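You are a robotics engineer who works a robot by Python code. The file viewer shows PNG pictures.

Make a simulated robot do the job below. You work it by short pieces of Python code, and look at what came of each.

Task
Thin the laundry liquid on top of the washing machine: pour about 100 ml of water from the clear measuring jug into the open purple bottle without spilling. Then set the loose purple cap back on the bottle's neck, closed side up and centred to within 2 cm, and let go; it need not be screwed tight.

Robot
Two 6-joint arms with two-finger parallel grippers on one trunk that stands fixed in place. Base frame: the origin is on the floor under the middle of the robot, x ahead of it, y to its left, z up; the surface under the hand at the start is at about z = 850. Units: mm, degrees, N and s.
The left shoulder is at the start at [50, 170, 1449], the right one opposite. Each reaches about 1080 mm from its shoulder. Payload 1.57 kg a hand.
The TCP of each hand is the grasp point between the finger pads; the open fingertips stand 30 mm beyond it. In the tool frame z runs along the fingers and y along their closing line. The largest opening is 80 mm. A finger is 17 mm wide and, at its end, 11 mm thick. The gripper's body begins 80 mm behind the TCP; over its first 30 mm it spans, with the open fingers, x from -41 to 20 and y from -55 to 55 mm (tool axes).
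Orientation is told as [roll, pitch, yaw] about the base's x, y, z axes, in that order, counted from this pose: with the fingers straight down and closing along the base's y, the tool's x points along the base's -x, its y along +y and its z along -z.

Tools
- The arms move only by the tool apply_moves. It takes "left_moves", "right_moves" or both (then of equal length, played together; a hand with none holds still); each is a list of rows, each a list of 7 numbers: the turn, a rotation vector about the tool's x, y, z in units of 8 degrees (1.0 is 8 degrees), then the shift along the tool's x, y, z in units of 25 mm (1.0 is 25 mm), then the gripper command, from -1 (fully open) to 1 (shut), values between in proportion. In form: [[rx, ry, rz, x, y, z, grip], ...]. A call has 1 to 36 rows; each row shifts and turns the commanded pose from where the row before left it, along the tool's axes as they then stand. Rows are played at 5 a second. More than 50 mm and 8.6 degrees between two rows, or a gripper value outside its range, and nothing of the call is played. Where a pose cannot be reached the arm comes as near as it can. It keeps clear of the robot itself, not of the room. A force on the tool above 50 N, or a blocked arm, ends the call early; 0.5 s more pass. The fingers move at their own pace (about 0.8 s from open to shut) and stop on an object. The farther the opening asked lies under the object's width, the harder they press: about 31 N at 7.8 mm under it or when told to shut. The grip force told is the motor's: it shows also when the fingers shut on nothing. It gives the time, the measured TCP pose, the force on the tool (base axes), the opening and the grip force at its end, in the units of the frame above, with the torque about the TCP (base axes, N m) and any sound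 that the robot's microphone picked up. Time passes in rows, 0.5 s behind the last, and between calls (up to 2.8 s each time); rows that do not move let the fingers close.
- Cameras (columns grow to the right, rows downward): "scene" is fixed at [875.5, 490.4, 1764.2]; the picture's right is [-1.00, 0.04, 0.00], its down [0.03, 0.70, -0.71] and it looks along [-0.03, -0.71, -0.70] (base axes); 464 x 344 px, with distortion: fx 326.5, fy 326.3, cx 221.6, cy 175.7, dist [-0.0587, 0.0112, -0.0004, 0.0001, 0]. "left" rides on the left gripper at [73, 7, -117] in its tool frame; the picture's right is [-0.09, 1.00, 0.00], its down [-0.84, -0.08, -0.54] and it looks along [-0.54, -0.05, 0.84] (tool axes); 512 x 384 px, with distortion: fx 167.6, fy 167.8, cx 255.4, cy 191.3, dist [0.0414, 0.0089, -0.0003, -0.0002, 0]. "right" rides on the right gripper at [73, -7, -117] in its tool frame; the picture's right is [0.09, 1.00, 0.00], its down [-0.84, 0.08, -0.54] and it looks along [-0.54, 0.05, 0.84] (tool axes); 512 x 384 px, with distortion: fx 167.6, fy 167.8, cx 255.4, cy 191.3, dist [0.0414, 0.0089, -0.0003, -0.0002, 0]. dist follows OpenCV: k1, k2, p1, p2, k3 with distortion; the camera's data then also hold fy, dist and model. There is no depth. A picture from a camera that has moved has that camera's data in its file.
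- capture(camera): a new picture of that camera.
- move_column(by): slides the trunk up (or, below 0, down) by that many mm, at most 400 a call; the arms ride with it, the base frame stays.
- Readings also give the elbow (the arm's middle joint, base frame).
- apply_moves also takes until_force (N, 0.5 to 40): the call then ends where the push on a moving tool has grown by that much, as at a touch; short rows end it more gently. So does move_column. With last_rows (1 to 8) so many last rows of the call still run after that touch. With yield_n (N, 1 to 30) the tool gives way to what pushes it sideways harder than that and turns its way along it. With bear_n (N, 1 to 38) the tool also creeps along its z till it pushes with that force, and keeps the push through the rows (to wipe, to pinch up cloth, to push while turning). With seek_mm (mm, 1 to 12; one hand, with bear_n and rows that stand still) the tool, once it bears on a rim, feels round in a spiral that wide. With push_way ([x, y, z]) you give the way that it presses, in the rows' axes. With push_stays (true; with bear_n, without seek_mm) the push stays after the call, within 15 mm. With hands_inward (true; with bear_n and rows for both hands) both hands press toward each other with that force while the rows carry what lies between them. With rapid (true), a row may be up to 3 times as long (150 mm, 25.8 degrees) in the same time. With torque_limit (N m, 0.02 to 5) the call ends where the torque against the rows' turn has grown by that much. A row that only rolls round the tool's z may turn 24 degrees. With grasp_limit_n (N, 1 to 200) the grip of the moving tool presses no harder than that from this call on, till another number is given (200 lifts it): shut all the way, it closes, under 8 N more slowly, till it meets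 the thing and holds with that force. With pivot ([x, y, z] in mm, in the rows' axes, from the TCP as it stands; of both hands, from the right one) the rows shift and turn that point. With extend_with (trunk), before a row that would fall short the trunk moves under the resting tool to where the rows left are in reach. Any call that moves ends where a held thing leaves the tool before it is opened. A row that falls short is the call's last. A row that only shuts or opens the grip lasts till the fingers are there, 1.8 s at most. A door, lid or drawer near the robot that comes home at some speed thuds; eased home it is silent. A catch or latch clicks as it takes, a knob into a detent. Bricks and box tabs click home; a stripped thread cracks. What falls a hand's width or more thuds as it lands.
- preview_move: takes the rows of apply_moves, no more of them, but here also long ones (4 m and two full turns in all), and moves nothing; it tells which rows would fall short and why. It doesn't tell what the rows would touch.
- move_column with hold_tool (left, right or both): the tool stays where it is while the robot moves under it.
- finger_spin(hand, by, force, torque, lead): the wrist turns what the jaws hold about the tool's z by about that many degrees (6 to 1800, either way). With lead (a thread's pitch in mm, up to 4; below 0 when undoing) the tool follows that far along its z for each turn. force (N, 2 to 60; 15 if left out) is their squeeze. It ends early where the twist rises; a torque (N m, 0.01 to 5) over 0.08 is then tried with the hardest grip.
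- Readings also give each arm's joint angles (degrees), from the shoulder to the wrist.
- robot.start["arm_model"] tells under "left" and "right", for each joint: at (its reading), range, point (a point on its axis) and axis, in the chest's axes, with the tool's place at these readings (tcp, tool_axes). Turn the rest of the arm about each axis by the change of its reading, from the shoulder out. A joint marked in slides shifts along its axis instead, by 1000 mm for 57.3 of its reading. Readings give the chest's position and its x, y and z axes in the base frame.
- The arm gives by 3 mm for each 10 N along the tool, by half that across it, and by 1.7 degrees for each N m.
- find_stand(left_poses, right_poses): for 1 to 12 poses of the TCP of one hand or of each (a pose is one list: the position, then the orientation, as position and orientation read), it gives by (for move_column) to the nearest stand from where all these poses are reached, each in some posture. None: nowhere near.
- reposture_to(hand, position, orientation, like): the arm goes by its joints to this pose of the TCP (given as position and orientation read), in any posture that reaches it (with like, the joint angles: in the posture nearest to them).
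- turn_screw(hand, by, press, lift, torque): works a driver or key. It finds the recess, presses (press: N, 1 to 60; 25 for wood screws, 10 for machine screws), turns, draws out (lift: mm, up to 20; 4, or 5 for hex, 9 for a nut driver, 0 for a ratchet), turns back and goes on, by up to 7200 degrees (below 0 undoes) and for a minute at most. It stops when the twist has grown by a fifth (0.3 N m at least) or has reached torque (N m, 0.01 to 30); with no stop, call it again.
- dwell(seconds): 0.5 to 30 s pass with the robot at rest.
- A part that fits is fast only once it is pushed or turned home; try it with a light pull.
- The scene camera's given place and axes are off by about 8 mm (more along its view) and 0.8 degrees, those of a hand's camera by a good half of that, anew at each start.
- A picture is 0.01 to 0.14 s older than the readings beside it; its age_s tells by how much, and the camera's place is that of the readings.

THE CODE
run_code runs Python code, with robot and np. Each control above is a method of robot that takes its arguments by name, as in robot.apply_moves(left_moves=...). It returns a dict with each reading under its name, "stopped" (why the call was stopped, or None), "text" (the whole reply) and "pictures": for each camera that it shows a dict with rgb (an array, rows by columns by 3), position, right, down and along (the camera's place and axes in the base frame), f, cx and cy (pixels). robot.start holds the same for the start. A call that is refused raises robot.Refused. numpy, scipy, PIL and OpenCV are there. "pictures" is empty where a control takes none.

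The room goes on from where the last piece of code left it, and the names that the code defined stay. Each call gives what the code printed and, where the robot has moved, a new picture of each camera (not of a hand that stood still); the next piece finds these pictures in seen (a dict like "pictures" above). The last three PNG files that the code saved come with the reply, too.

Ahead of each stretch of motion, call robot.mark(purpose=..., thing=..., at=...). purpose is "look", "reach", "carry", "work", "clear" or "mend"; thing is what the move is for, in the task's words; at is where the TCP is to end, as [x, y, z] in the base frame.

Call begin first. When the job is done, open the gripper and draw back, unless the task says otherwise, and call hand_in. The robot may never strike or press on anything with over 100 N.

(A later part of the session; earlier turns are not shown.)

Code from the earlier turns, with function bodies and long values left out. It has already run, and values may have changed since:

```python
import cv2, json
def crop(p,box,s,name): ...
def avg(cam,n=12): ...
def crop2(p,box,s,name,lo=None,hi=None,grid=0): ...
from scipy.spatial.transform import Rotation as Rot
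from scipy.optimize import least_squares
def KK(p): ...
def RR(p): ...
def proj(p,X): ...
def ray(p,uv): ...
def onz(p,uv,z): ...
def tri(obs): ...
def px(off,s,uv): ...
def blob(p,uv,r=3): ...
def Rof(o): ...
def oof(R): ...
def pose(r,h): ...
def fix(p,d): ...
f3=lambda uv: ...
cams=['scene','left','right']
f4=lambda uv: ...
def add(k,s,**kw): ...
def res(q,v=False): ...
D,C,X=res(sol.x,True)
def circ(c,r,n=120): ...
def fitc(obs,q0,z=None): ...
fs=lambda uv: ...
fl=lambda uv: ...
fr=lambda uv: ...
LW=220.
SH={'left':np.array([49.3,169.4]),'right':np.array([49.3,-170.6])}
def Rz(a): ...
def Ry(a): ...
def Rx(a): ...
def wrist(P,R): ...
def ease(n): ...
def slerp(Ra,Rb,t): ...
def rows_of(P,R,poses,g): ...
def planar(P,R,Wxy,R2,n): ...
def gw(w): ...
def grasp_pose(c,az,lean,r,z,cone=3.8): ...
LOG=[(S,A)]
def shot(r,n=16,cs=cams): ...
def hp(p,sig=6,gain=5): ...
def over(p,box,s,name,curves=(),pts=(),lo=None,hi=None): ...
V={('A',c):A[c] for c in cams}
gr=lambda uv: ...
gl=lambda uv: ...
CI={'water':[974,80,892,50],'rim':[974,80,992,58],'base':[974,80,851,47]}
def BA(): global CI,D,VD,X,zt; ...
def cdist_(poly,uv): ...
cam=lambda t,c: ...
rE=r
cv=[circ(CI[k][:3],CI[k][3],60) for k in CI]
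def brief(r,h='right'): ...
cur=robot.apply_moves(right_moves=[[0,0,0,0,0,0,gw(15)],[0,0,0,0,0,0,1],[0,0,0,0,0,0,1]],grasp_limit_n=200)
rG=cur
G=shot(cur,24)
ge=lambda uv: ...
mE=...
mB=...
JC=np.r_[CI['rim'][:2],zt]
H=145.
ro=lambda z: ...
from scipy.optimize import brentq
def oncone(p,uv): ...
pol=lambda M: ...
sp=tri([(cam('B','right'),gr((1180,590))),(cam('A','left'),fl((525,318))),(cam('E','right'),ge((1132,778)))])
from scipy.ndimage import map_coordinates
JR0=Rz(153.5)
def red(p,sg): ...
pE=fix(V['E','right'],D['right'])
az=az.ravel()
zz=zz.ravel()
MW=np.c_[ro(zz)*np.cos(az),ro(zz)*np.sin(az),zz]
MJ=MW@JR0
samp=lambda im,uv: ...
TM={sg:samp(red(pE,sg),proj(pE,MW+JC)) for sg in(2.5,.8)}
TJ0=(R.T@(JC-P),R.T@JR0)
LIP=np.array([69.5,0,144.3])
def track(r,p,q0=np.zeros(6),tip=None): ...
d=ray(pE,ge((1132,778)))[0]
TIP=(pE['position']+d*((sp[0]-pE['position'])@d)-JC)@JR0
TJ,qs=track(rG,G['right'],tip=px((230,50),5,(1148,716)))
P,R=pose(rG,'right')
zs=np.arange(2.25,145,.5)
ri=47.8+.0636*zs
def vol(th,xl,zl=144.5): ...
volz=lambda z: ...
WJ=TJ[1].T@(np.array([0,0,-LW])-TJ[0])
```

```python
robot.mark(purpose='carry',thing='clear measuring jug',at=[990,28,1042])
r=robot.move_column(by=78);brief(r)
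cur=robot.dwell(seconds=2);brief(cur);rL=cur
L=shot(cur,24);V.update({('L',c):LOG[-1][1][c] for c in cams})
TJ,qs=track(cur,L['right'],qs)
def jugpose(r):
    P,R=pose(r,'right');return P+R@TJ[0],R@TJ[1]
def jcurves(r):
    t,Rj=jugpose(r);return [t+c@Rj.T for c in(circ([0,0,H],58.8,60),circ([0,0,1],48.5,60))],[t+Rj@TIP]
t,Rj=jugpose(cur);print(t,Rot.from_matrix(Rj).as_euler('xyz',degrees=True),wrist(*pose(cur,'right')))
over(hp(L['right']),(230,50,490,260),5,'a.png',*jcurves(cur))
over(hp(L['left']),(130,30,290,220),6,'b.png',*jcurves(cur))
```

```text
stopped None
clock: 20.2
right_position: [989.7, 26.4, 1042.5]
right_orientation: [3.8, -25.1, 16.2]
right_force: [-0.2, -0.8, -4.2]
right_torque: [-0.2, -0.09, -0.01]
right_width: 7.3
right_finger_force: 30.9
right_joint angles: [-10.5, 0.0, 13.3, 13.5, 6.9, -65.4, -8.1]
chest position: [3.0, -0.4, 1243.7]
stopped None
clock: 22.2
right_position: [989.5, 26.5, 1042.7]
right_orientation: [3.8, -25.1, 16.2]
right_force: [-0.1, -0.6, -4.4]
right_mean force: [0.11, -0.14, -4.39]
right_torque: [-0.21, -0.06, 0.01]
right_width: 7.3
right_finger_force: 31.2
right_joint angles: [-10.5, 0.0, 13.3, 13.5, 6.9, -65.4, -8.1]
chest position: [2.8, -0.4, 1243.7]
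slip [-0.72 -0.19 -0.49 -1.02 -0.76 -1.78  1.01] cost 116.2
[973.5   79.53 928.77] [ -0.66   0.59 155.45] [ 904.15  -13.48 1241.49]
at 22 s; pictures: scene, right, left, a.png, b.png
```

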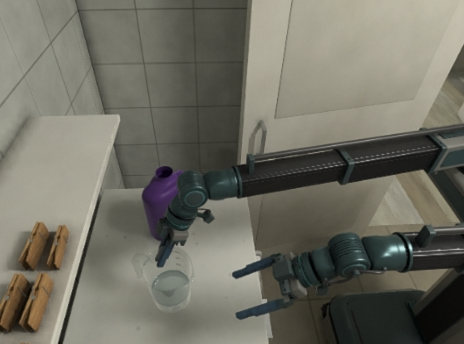

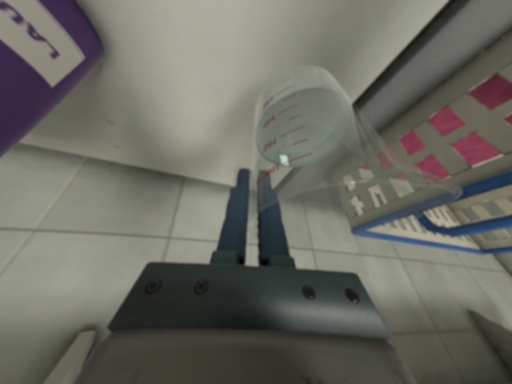

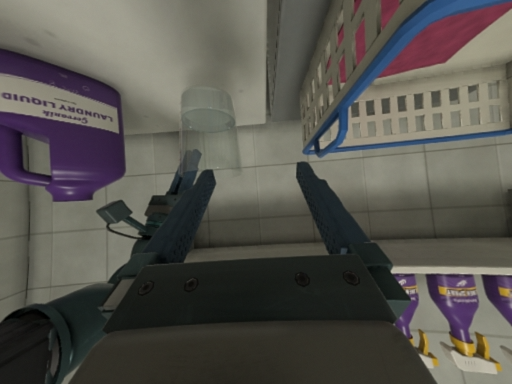

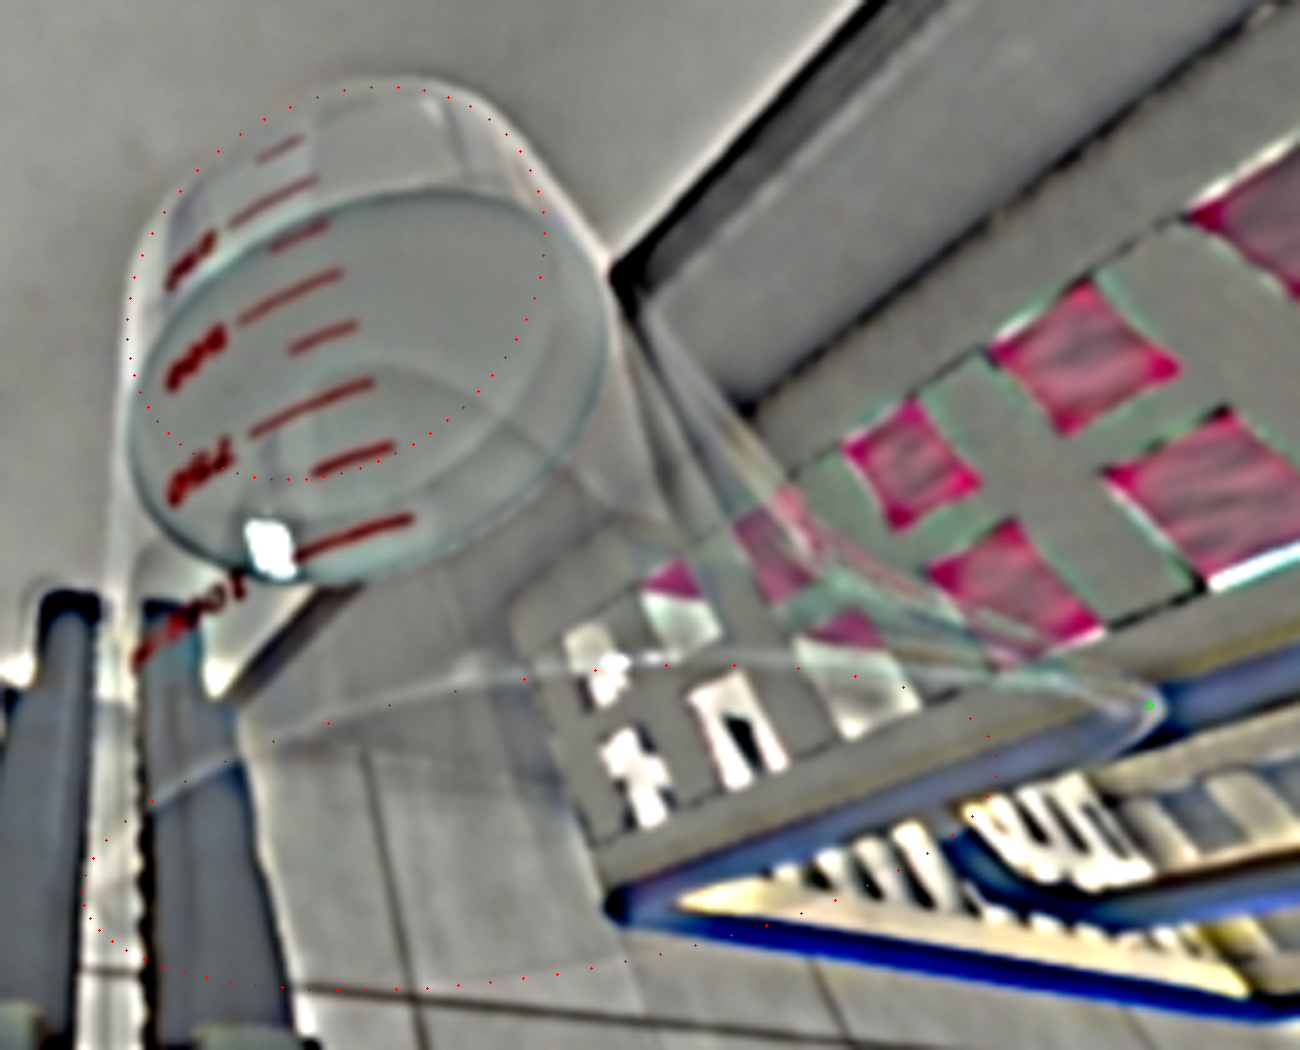

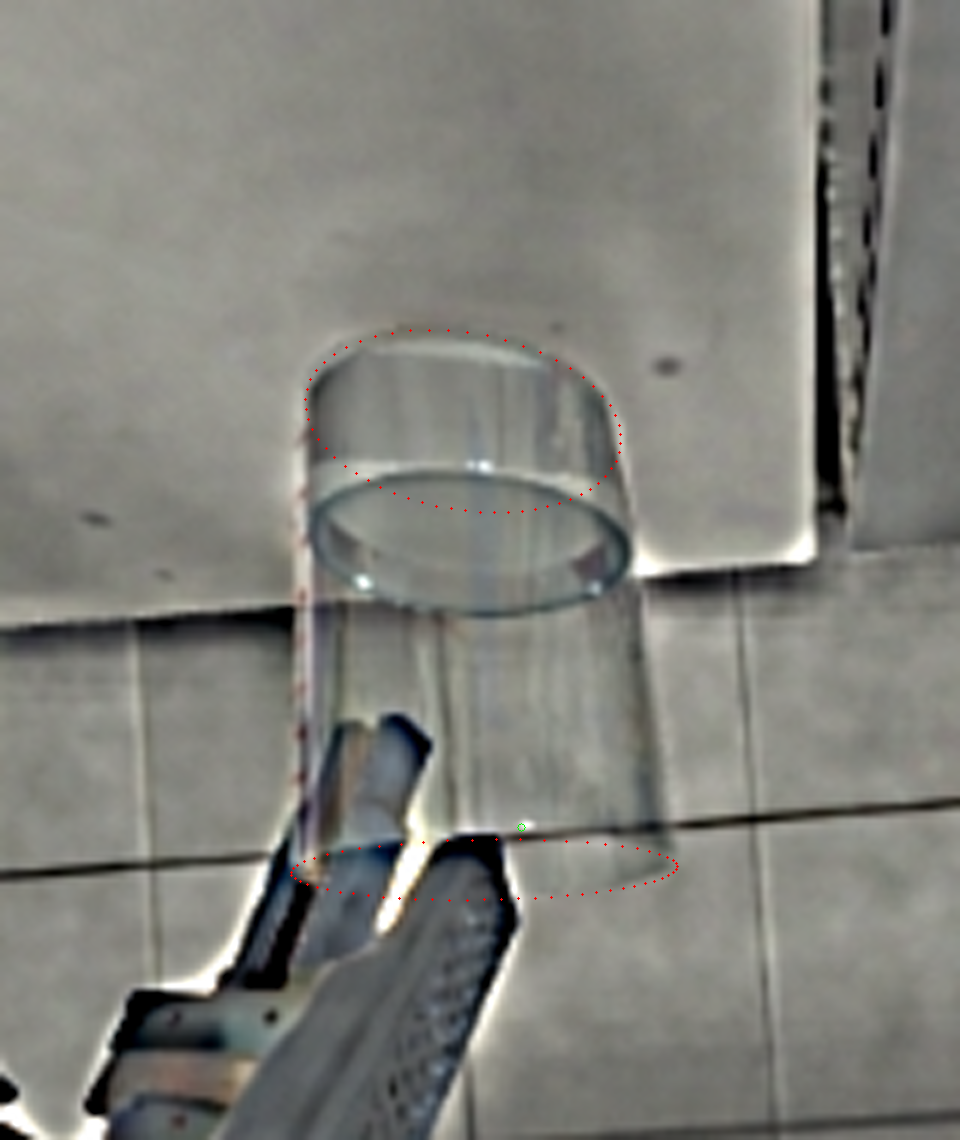

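```python
nk=[circ([995.2,-217,1100],25,40)]
over(L['left'],(35,170,115,215),14,'a.png',nk,lo=0,hi=160)
over(cam('B','left'),(35,170,115,215),14,'b.png',nk,lo=0,hi=160)
def purple(p):
    a=np.asarray(p['rgb']).astype(float);return ((a[...,2]-a[...,1])>6)&((a[...,0]-a[...,1])>2)
g=np.stack(np.meshgrid(np.arange(880,1120,3.),np.arange(-340,-100,3.),np.arange(965,1120,3.),indexing='ij'),-1);gp=g.reshape(-1,3);ok=np.ones(len(gp),bool)
for k in[('A','scene'),('A','left'),('A','right'),('B','left'),('L','left'),('E','left')]:
    p=cam(*k);m=cv2.dilate(purple(p).astype(np.uint8),np.ones((2,2),np.uint8)).astype(float);idx=np.where(ok)[0];uv=proj(p,gp[idx]);ok[idx]=(samp(m,uv)>.4)|(uv[:,0]<1)
BOT=gp[ok];hm=np.where(ok.reshape(g.shape[:3]),g[...,2],0).max(2)
print('y:',g[0,::4,0,1].astype(int))
for i in range(0,hm.shape[0],4):print(int(g[i,0,0,0]),' '.join('%4d'%v for v in hm[i,::4]))
```

```text
y: [-340 -328 -316 -304 -292 -280 -268 -256 -244 -232 -220 -208 -196 -184 -172 -160 -148 -136 -124 -112]
880    0    0    0    0    0    0    0    0    0    0    0    0    0    0    0    0    0    0    0    0
892    0    0    0    0    0    0    0    0    0    0    0    0    0    0    0    0    0    0    0    0
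904    0    0    0    0    0    0    0    0    0    0    0    0    0    0    0    0    0    0    0    0
916    0    0    0    0    0    0    0    0    0    0  995 1010 1013    0    0 1067    0    0    0    0
928    0    0    0    0    0    0    0  977 1013 1058 1064 1067  986    0 1058 1094    0    0    0    0
940    0    0    0    0    0    0    0 1055 1061 1064 1067  986  989 1097 1094 1094    0    0    0    0
952    0    0    0    0    0    0 1058 1064 1067 1070 1070 1082 1097 1097 1097 1097    0    0    0    0
964    0    0    0    0    0    0 1055 1067 1070 1070 1088 1100 1100 1100 1097 1097 1091    0    0    0
976    0    0    0    0    0  971 1049 1064 1076 1097 1103 1103 1103 1100 1097 1094 1076    0    0    0
988    0    0    0    0    0  968  974 1055 1097 1103 1103 1103 1100 1100 1094 1079 1070    0    0    0
1000    0    0    0    0    0  971  980 1067 1100 1103 1103 1103 1103 1097 1079 1073 1034    0    0    0
1012    0    0    0    0  968 1007 1022 1067 1094 1103 1103 1103 1094 1079 1073 1034 1031    0    0    0
1024    0    0    0    0  983  998 1013 1058 1079 1088 1088 1091 1082 1073 1034 1031 1028    0    0    0
1036    0    0    0    0  977  992 1013 1043 1055 1061 1067 1076 1073 1034 1031 1028 1034    0    0    0
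1048    0    0    0    0  968  983 1019 1028 1037 1040 1046 1043 1037 1031 1028 1034    0    0    0    0
1060    0    0    0    0    0  974 1001 1010 1019 1028 1037 1037 1031 1028 1031    0    0    0    0    0
1072    0    0    0    0    0  968  986  992 1001 1010 1010 1019 1010    0    0    0    0    0    0    0
1084    0    0    0    0    0    0  965  971  968    0    0    0    0    0    0    0    0    0    0    0
1096    0    0    0    0    0    0    0    0    0    0    0    0    0    0    0    0    0    0    0    0
1108    0    0    0    0    0    0    0    0    0    0    0    0    0    0    0    0    0    0    0    0
at 22 s; pictures: a.png, b.png
```

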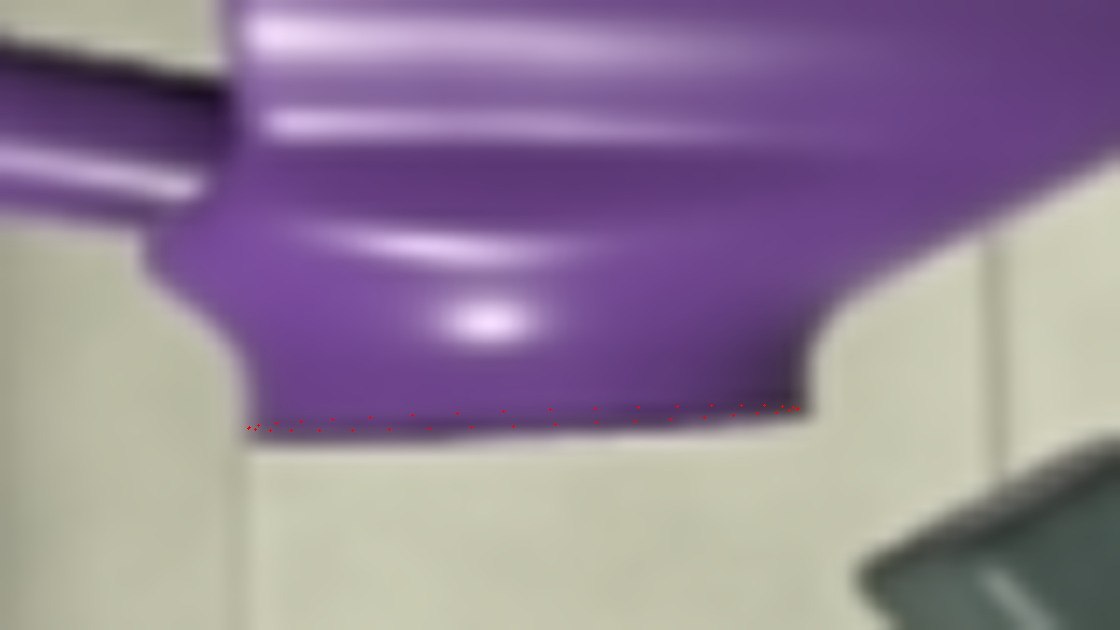

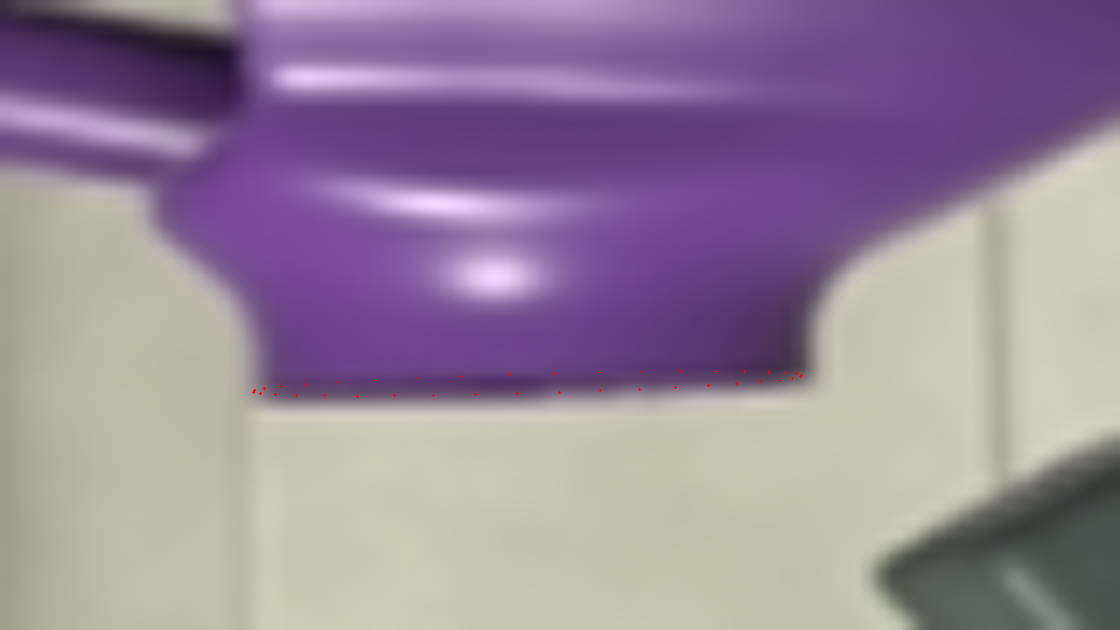

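```python
from scipy.spatial import cKDTree
NK=np.array([995.5,-217.,1101.5])
dd=BOT-NK;lat=np.abs(dd[:,:2]@[np.cos(np.radians(135)),np.sin(np.radians(135))]);rad=np.hypot(dd[:,0],dd[:,1])
BT=BOT[(lat<56)&((BOT[:,2]<1075)|(rad<27+np.clip(1092-BOT[:,2],0,99)*1.8))];tree=cKDTree(BT)
aa,zz=np.meshgrid(np.radians(np.arange(-180,180,5)),np.linspace(0,H,30));aa=aa.ravel();zz=zz.ravel()
rj=ro(zz)+13*np.clip((zz-105)/40,0,1)**2*np.exp(-(np.degrees(aa)/20)**2)
JP=np.r_[np.c_[rj*np.cos(aa),rj*np.sin(aa),zz],[[x,y,z] for x in(-100,-70) for y in(-12,12) for z in np.linspace(28,140,12)]]
HP=np.array([[x,y,z] for x in(-41,-10,20) for y in(-55,-25,0,25,55) for z in(-80,-110,-140)]+[[x,y,z] for x in(55,80,110) for y in(-30,-7,15) for z in(-100,-130,-160)]+[[x,y,-220] for x in(-45,45) for y in(-55,55)])
def jR(psi,th,sg): return Rz(psi)@Ry(th)@Rz(sg)
def toolR(Rj): return Rj@TJ[1].T
def clear(P,R):
    pts=np.r_[P+(TJ[0]+JP@TJ[1].T)@R.T,P+HP@R.T];W=wrist(P,R);u=W[:2]-SH['right'];n=np.linalg.norm(u)
    sh=np.linalg.norm(np.clip(np.array([1070,-225,1280])-pts,0,None),axis=1).min()
    return np.array([tree.query(pts)[0].min(),sh,n,np.degrees(np.arccos(R[:2,2]@u/n))])
def lipof(P,R): return P+R@(TJ[0]+TJ[1]@LIP)
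def pourpose(Wz,lipxy,psi,th,sg):
    R=toolR(jR(psi,th,sg));v=lipof(LW*R[:,2],R);W=np.r_[lipxy-v[:2],Wz];return W+LW*R[:,2],R
sm=lambda t:(lambda u:u*u*(3-2*u))(np.clip(t,0,1))
PSI=130;dirp=Rz(PSI)[:2,0]
P,R=pose(cur,'right');W0=wrist(P,R);Phome,Rhome=P.copy(),R.copy()
Pe,Re=pourpose(W0[2],NK[:2]-22*dirp,PSI,50,-13);We=wrist(Pe,Re);print(We,lipof(Pe,Re))
def carry(s,W0,We,Ra,Rb):
    c1=W0+[0,-90,0];c2=We+[62,40,0]
    W=(1-s)**3*W0+3*s*(1-s)**2*c1+3*s*s*(1-s)*c2+s**3*We
    k=1-(1-np.clip(s/.75,0,1))**2
    f=lambda k,m:toolR(jR(155.4+(PSI-155.4)*m,50*k,-13*k))
    Rt=f(k,sm((s-.3)/.7));Rt=Rt@slerp(f(0,0).T@Ra,f(1,1).T@Rb,s)
    return W+LW*Rt[:,2],Rt
path=[carry(s,W0,We,R,Re) for s in ease(30)]
for p_,r_ in path[::2]+path[-1:]:print(clear(p_,r_),lipof(p_,r_),round(np.degrees(np.arccos((r_@TJ[1])[2,2])),1))
rr=rows_of(P,R,path,1);print(np.abs(rr).max(0));print(robot.preview_move(right_moves=rr)['text'])
for th,sg in[(54,-8),(56,-5),(58,-2.5),(60,0),(62,2),(66,3),(69,3)]:
    p_,r_=pourpose(W0[2],NK[:2]-7*dirp,PSI,th,sg);print(th,clear(p_,r_),lipof(p_,r_))
```

```text
[ 844.92 -220.89 1241.49] [1009.64 -233.85 1115.12]
[110.61 112.33 869.01  65.16] [ 909.64  106.09 1071.99] 1.2
[100.62 113.16 867.84  62.48] [ 920.11   95.33 1069.79] 4.3
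[ 85.34 111.65 865.83  57.66] [ 938.85   75.65 1067.69] 10.0
[ 73.02 100.53 863.3   51.37] [ 962.74   49.36 1068.36] 17.3
[ 62.22  90.25 860.48  44.4 ] [ 987.97   19.12 1073.3 ] 25.2
[ 33.89  76.26 857.36  37.51] [1010.81  -12.41 1082.16] 32.9
[ 21.61  64.02 853.72  31.83] [1030.08  -46.11 1093.04] 39.6
[ 16.93  55.41 849.19  28.69] [1044.25  -83.47 1103.41] 44.8
[ 13.18  46.33 843.41  28.53] [1050.99 -121.94 1111.14] 48.3
[ 23.74  45.82 836.18  30.51] [1049.79 -157.42 1115.11] 50.0
[ 17.81  69.1  827.64  33.14] [1042.24 -186.22 1115.57] 50.2
[ 12.16  78.62 818.37  35.07] [1032.41 -207.77 1115.41] 50.1
[ 10.85  85.94 809.39  36.03] [1022.66 -222.05 1115.28] 50.1
[ 10.6   90.44 802.04  36.25] [1014.77 -230.05 1115.18] 50.0
[ 10.69  92.32 797.78  36.17] [1010.25 -233.45 1115.13] 50.0
[ 10.65  92.54 797.21  36.14] [1009.64 -233.85 1115.12] 50.0
[0.39 0.4  0.12 0.39 0.89 0.06 1.  ]
every row is in reach
54 [  9.23  77.99 786.97  34.5 ] [1000.   -222.36 1115.27]
56 [  9.06  74.09 787.68  33.35] [1000.   -222.36 1114.51]
58 [  9.71  69.95 787.82  32.41] [1000.   -222.36 1114.58]
60 [ 10.17  61.16 788.01  31.54] [1000.   -222.36 1114.69]
62 [ 11.12  52.48 787.6   30.85] [1000.   -222.36 1115.71]
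66 [ 18.32  40.47 783.17  30.2 ] [1000.   -222.36 1123.06]
69 [ 25.36  35.63 779.21  30.07] [1000.   -222.36 1130.2 ]
at 22 s; pictures: scene
```

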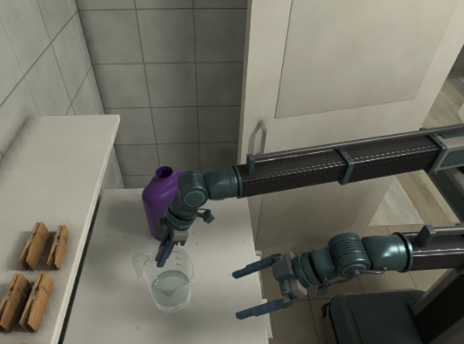

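```python
def carry(s,W0,We,Ra,Rb):
    c1=W0+[16,-75,0];c2=We+[75,35,0]
    W=(1-s)**3*W0+3*s*(1-s)**2*c1+3*s*s*(1-s)*c2+s**3*We
    k=1-(1-np.clip(s/.8,0,1))**2.2
    f=lambda k,m:toolR(jR(155.4+(PSI-155.4)*m,49*k,-16*k))
    Rt=f(k,sm((s-.3)/.7));Rt=Rt@slerp(f(0,0).T@Ra,f(1,1).T@Rb,s)
    return W+LW*Rt[:,2],Rt
Pe,Re=pourpose(W0[2],NK[:2]-18*dirp,PSI,49,-16);We=wrist(Pe,Re)
path=[carry(s,W0,We,R,Re) for s in ease(30)]
cl=np.array([clear(*p) for p in path]);print(cl[:,0],cl.min(0),cl.max(0),lipof(Pe,Re),Pe,oof(Re))
rr=rows_of(P,R,path,1);pv=robot.preview_move(right_moves=rr)['text'];print(pv)
def jstate(r):
    t,Rj=jugpose(r);a=Rot.from_matrix(Rj).as_euler('ZYZ',degrees=True);l=t+Rj@LIP
    print('psi,tilt,spin',a,'lip',l,'rel neck (fwd,lat,up)',Rz(PSI).T@(l-NK),'wrist',wrist(*pose(r,'right')));return a,l
if pv.startswith('every') and cl[:,0].min()>10 and cl[:,1].min()>30:
    robot.mark(purpose='carry',thing='clear measuring jug',at=[float(x) for x in Pe])
    cur=robot.apply_moves(right_moves=rr);brief(cur);rM=cur
    M=shot(cur,24);V.update({('M',c):LOG[-1][1][c] for c in cams})
    _,q_=track(cur,M['right'],qs);jstate(cur)
    nk=[circ(NK,25,40)];jc,jp=jcurves(cur)
    over(M['right'],(200,30,512,330),4,'a.png',jc+nk,jp,0,190)
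    over(M['left'],(20,120,200,280),7,'b.png',jc+nk,jp,0,170)
    over(M['scene'],(100,90,230,220),8,'c.png',jc+nk,jp,0,170)
```

```text
[110.68 106.91 101.2   94.23  86.89  80.32  75.63  73.38  63.01  48.32  34.45  24.84  20.47  17.61  13.64  13.48  11.28  12.13  16.78  23.99  20.9   17.81
  14.85  13.51  13.02  12.42  12.4   12.32  12.38  12.28] [ 11.28  44.51 792.45  29.53] [110.68 112.26 869.42  65.15] [1007.07 -230.79 1117.8 ] [1008.25 -338.42 1167.37] [-41.27 -63.37   8.6 ]
every row is in reach
stopped None
clock: 28.4
right_position: [1010.2, -338.0, 1166.1]
right_orientation: [-40.5, -63.0, 8.0]
right_force: [0.6, -0.3, -3.8]
right_torque: [-0.06, 0.18, -0.12]
right_width: 7.0
right_finger_force: 31.2
right_joint angles: [3.4, 0.0, 11.1, 11.3, -55.7, -37.6, 43.4]
right joints allow a turn about the tool's z of: [130.0, -210.0]
chest position: [1.8, -1.1, 1243.5]
slip [-0.83  0.61 -0.36 -0.97 -0.92 -1.67  1.28] cost 161.9
psi,tilt,spin [129.97  48.51 -15.82] lip [1008.5  -230.12 1117.08] rel neck (fwd,lat,up) [-18.41  -1.53  15.58] wrist [ 842.71 -217.26 1242.05]
at 29 s; pictures: scene, right, a.png, b.png, c.png
```

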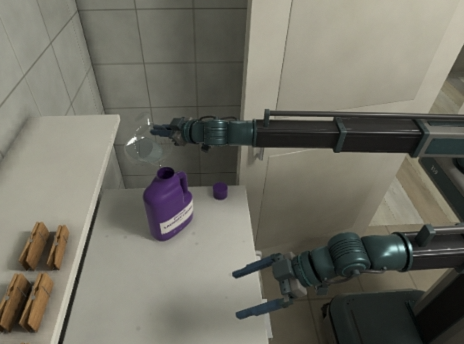

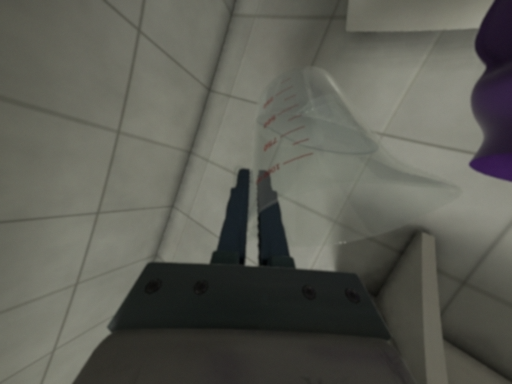

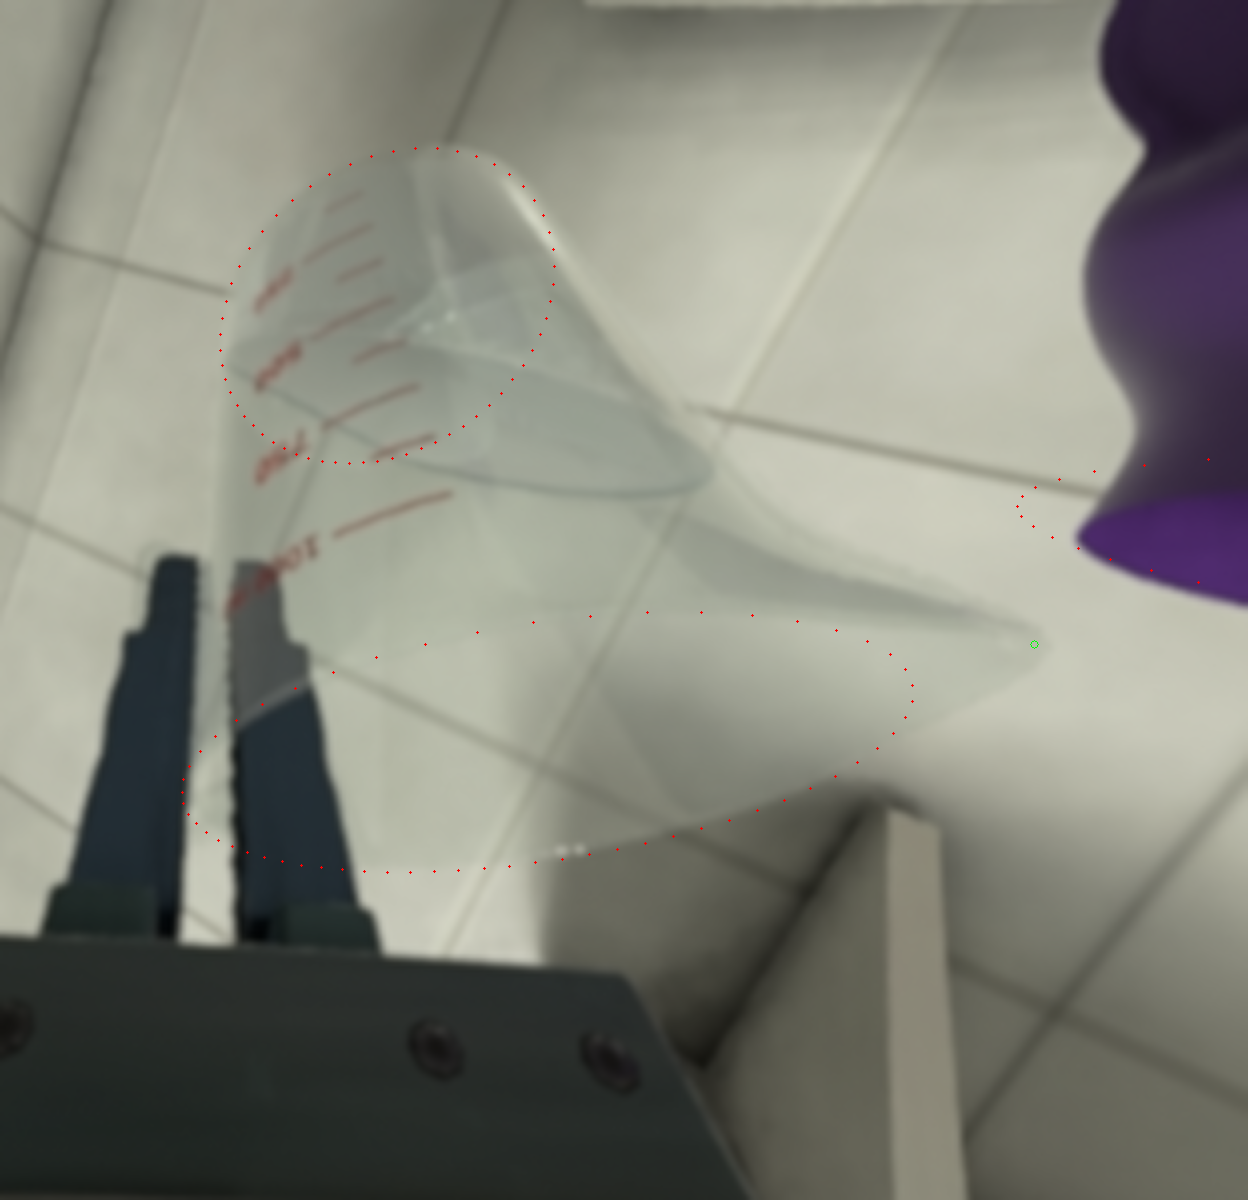

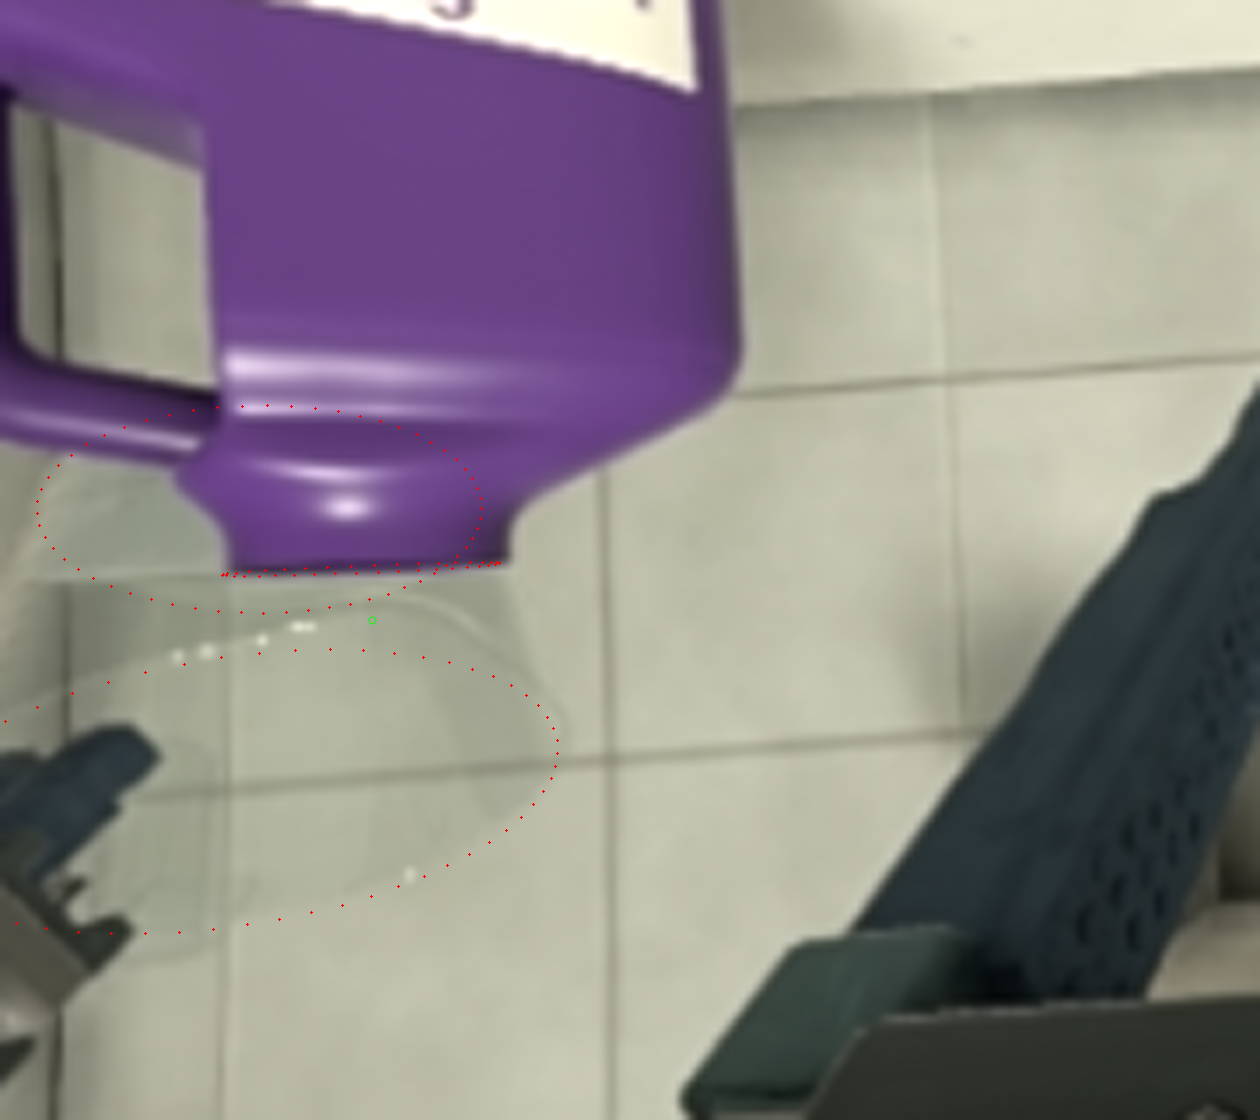

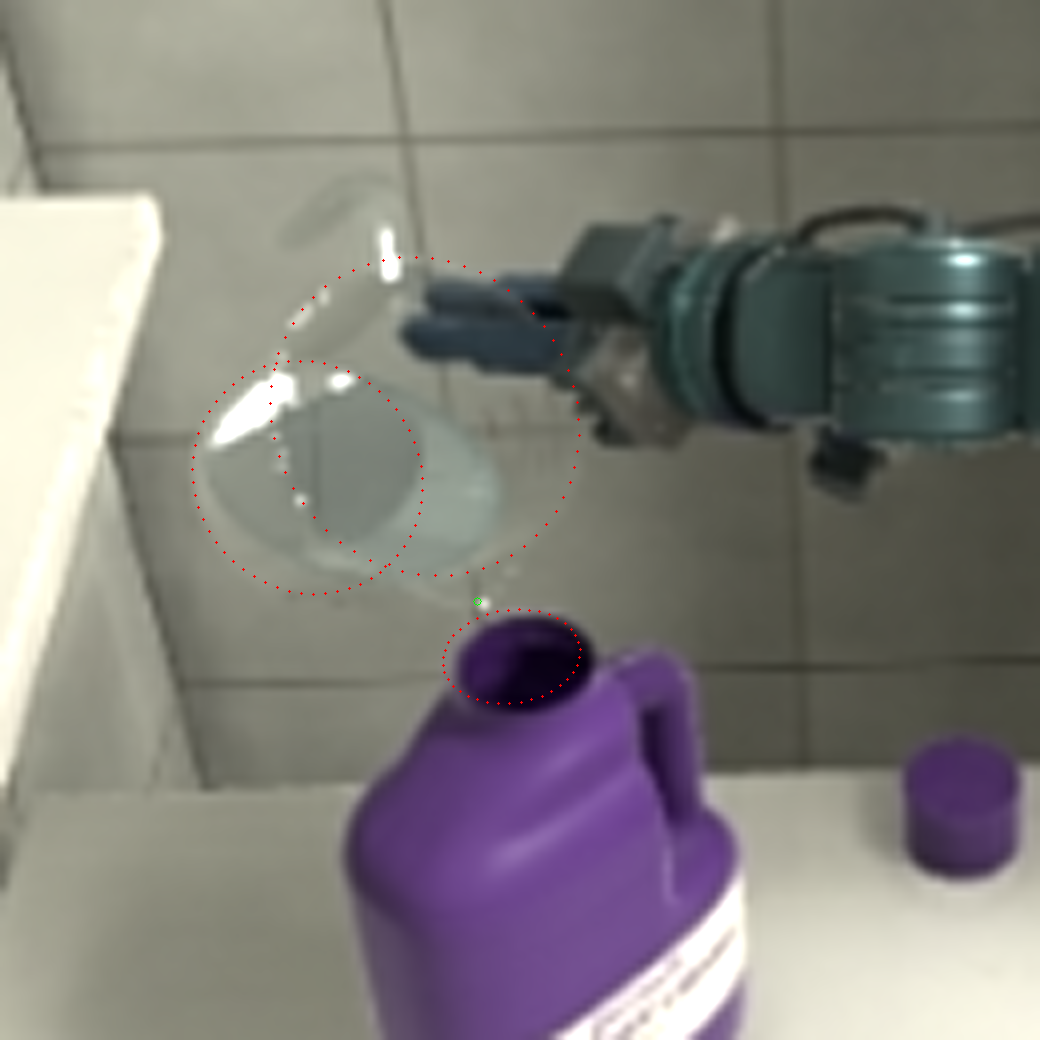

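```python
def diff(a,b,box,s,name):
    x=np.asarray(a['rgb']).mean(2);y=np.asarray(b['rgb']).mean(2);y=y*np.median(x/(y+1e-3))
    crop2({'rgb':np.stack([x,y,y],-1)},box,s,name,0,180)
diff(V['L','scene'],V['M','scene'],(100,140,240,260),8,'a.png')
diff(V['L','left'],V['M','left'],(0,30,180,230),6,'b.png')
for t in 'ABEFGLM':
    m=purple(V[t,'scene']);o=[]
    for b in[(150,162,178,174),(145,230,170,245),(208,178,232,204)]:
        a=np.asarray(V[t,'scene']['rgb'])[b[1]:b[3],b[0]:b[2]];w=np.clip((a[...,2]-a[...,1])+3,0,12);Y,X_=np.mgrid[b[1]:b[3],b[0]:b[2]];o+=[(w*X_).sum()/w.sum(),(w*Y).sum()/w.sum()]
    print(t,np.array(o))
print(V['L','left']['position'],V['M','left']['position'],V['L','left']['along'],V['M','left']['along'])
```

```text
A [165.18 170.2  160.11 234.93 219.85 190.13]
B [165.   170.14 157.56 236.23 219.65 189.54]
E [164.97 170.11 158.48 234.86 219.71 188.6 ]
F [164.96 170.12 158.35 234.77 219.77 188.58]
G [164.98 170.11 158.34 234.8  219.74 188.52]
L [165.   170.12 157.92 236.21 218.92 186.78]
M [165.85 170.45 159.96 235.04 219.88 190.19]
[ 653.2  176.5 1123.6] [ 655.   177.1 1123.6] [ 1.   -0.05 -0.04] [ 1.   -0.05 -0.04]
at 29 s; pictures: a.png, b.png
```

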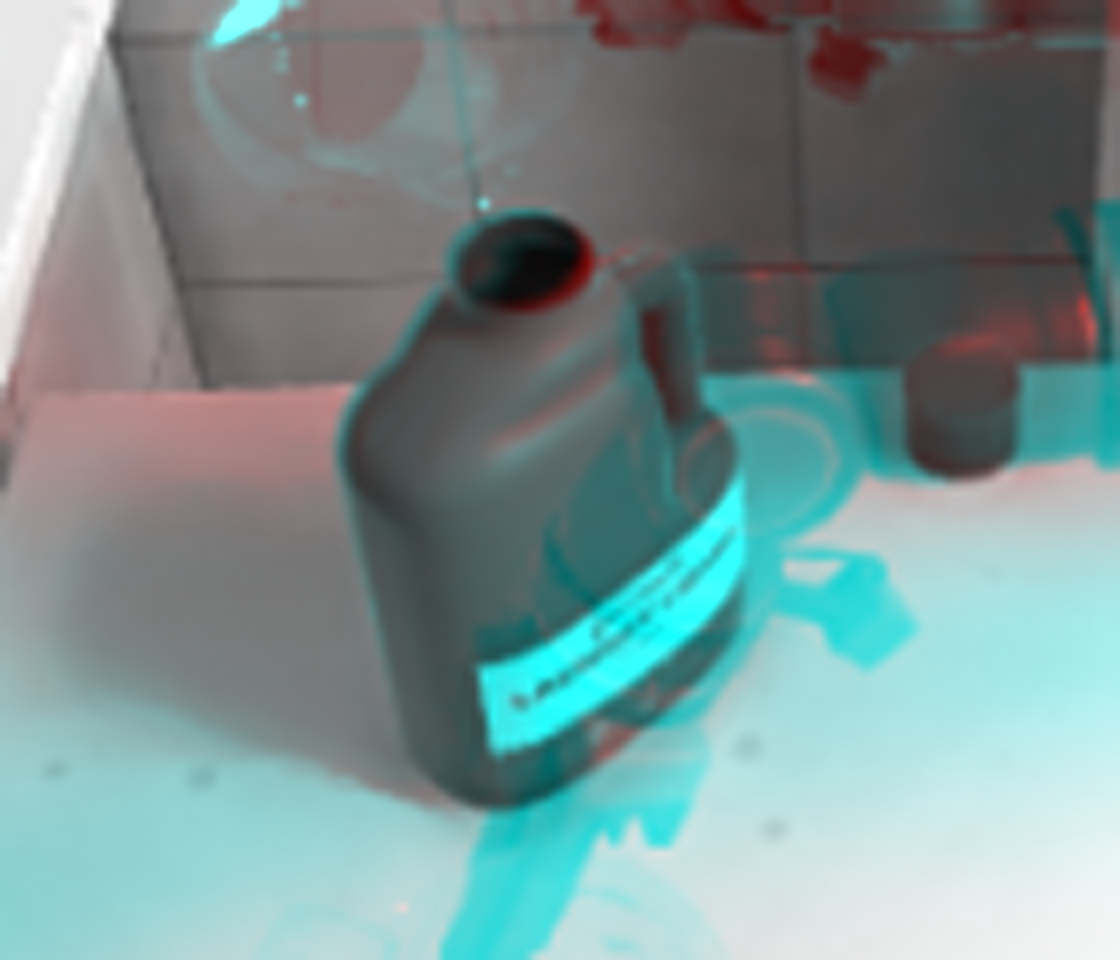

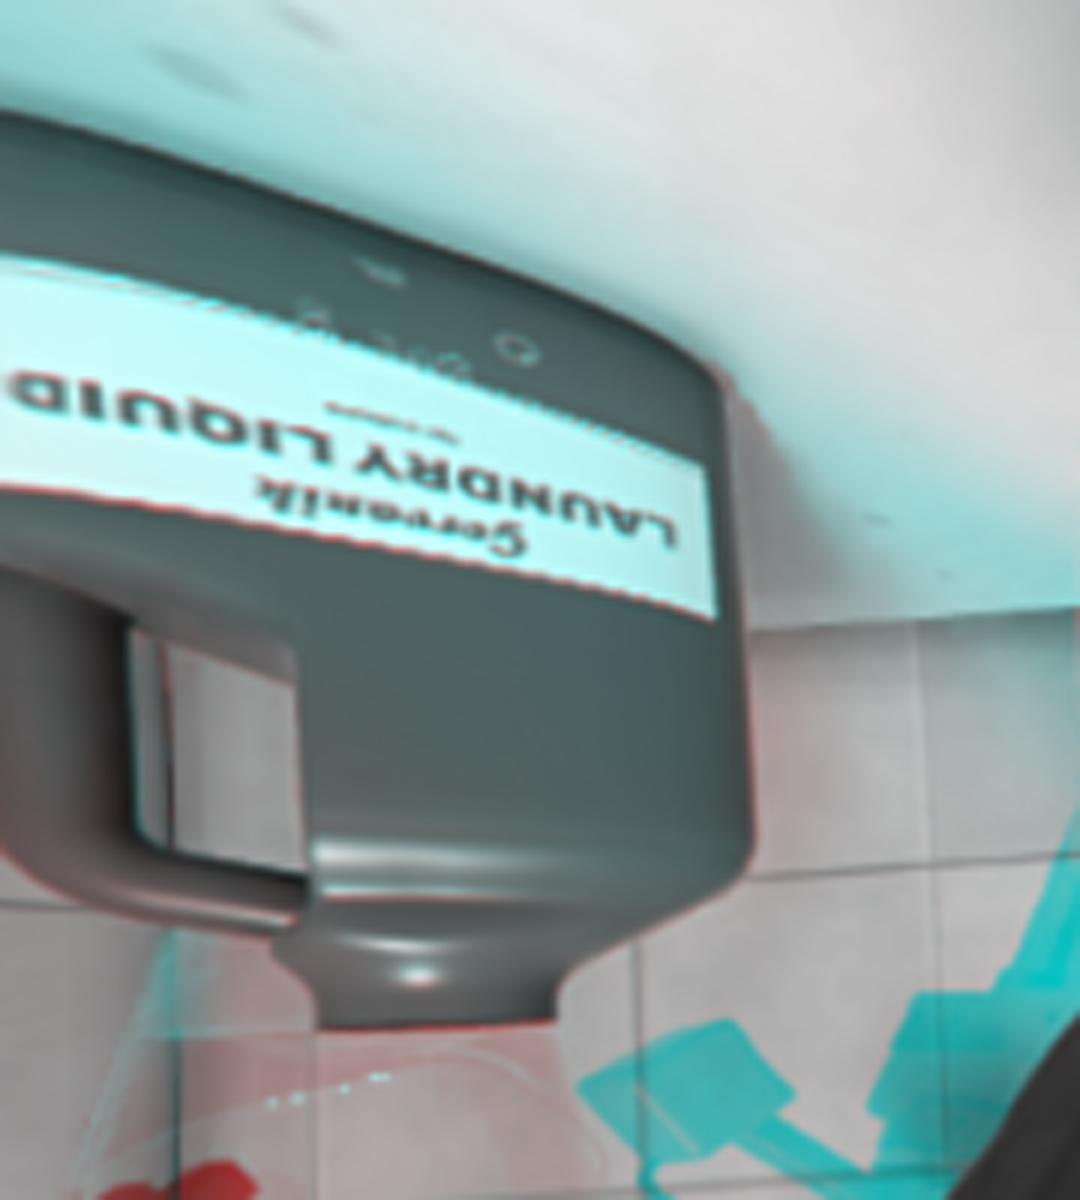

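```python
cur=robot.dwell(seconds=1.5);brief(cur)
M2=shot(cur,24);V.update({('N',c):LOG[-1][1][c] for c in cams})
diff(V['A','scene'],V['N','scene'],(130,150,210,250),11,'a.png')
diff(V['M','right'],V['N','right'],(200,0,512,300),4,'b.png')
crop2(hp(M2['right']),(230,30,512,260),5,'c.png')
```

```text
stopped None
clock: 30.6
right_position: [1010.5, -337.7, 1166.2]
right_orientation: [-40.6, -63.0, 8.0]
right_force: [0.6, 0.0, -4.7]
right_mean force: [0.96, -1.11, -4.21]
right_torque: [-0.1, 0.15, -0.15]
right_width: 7.0
right_finger_force: 31.5
right_joint angles: [3.4, 0.0, 11.1, 11.3, -55.7, -37.5, 43.3]
chest position: [1.9, -1.1, 1243.5]
at 31 s; pictures: scene, a.png, b.png, c.png
```

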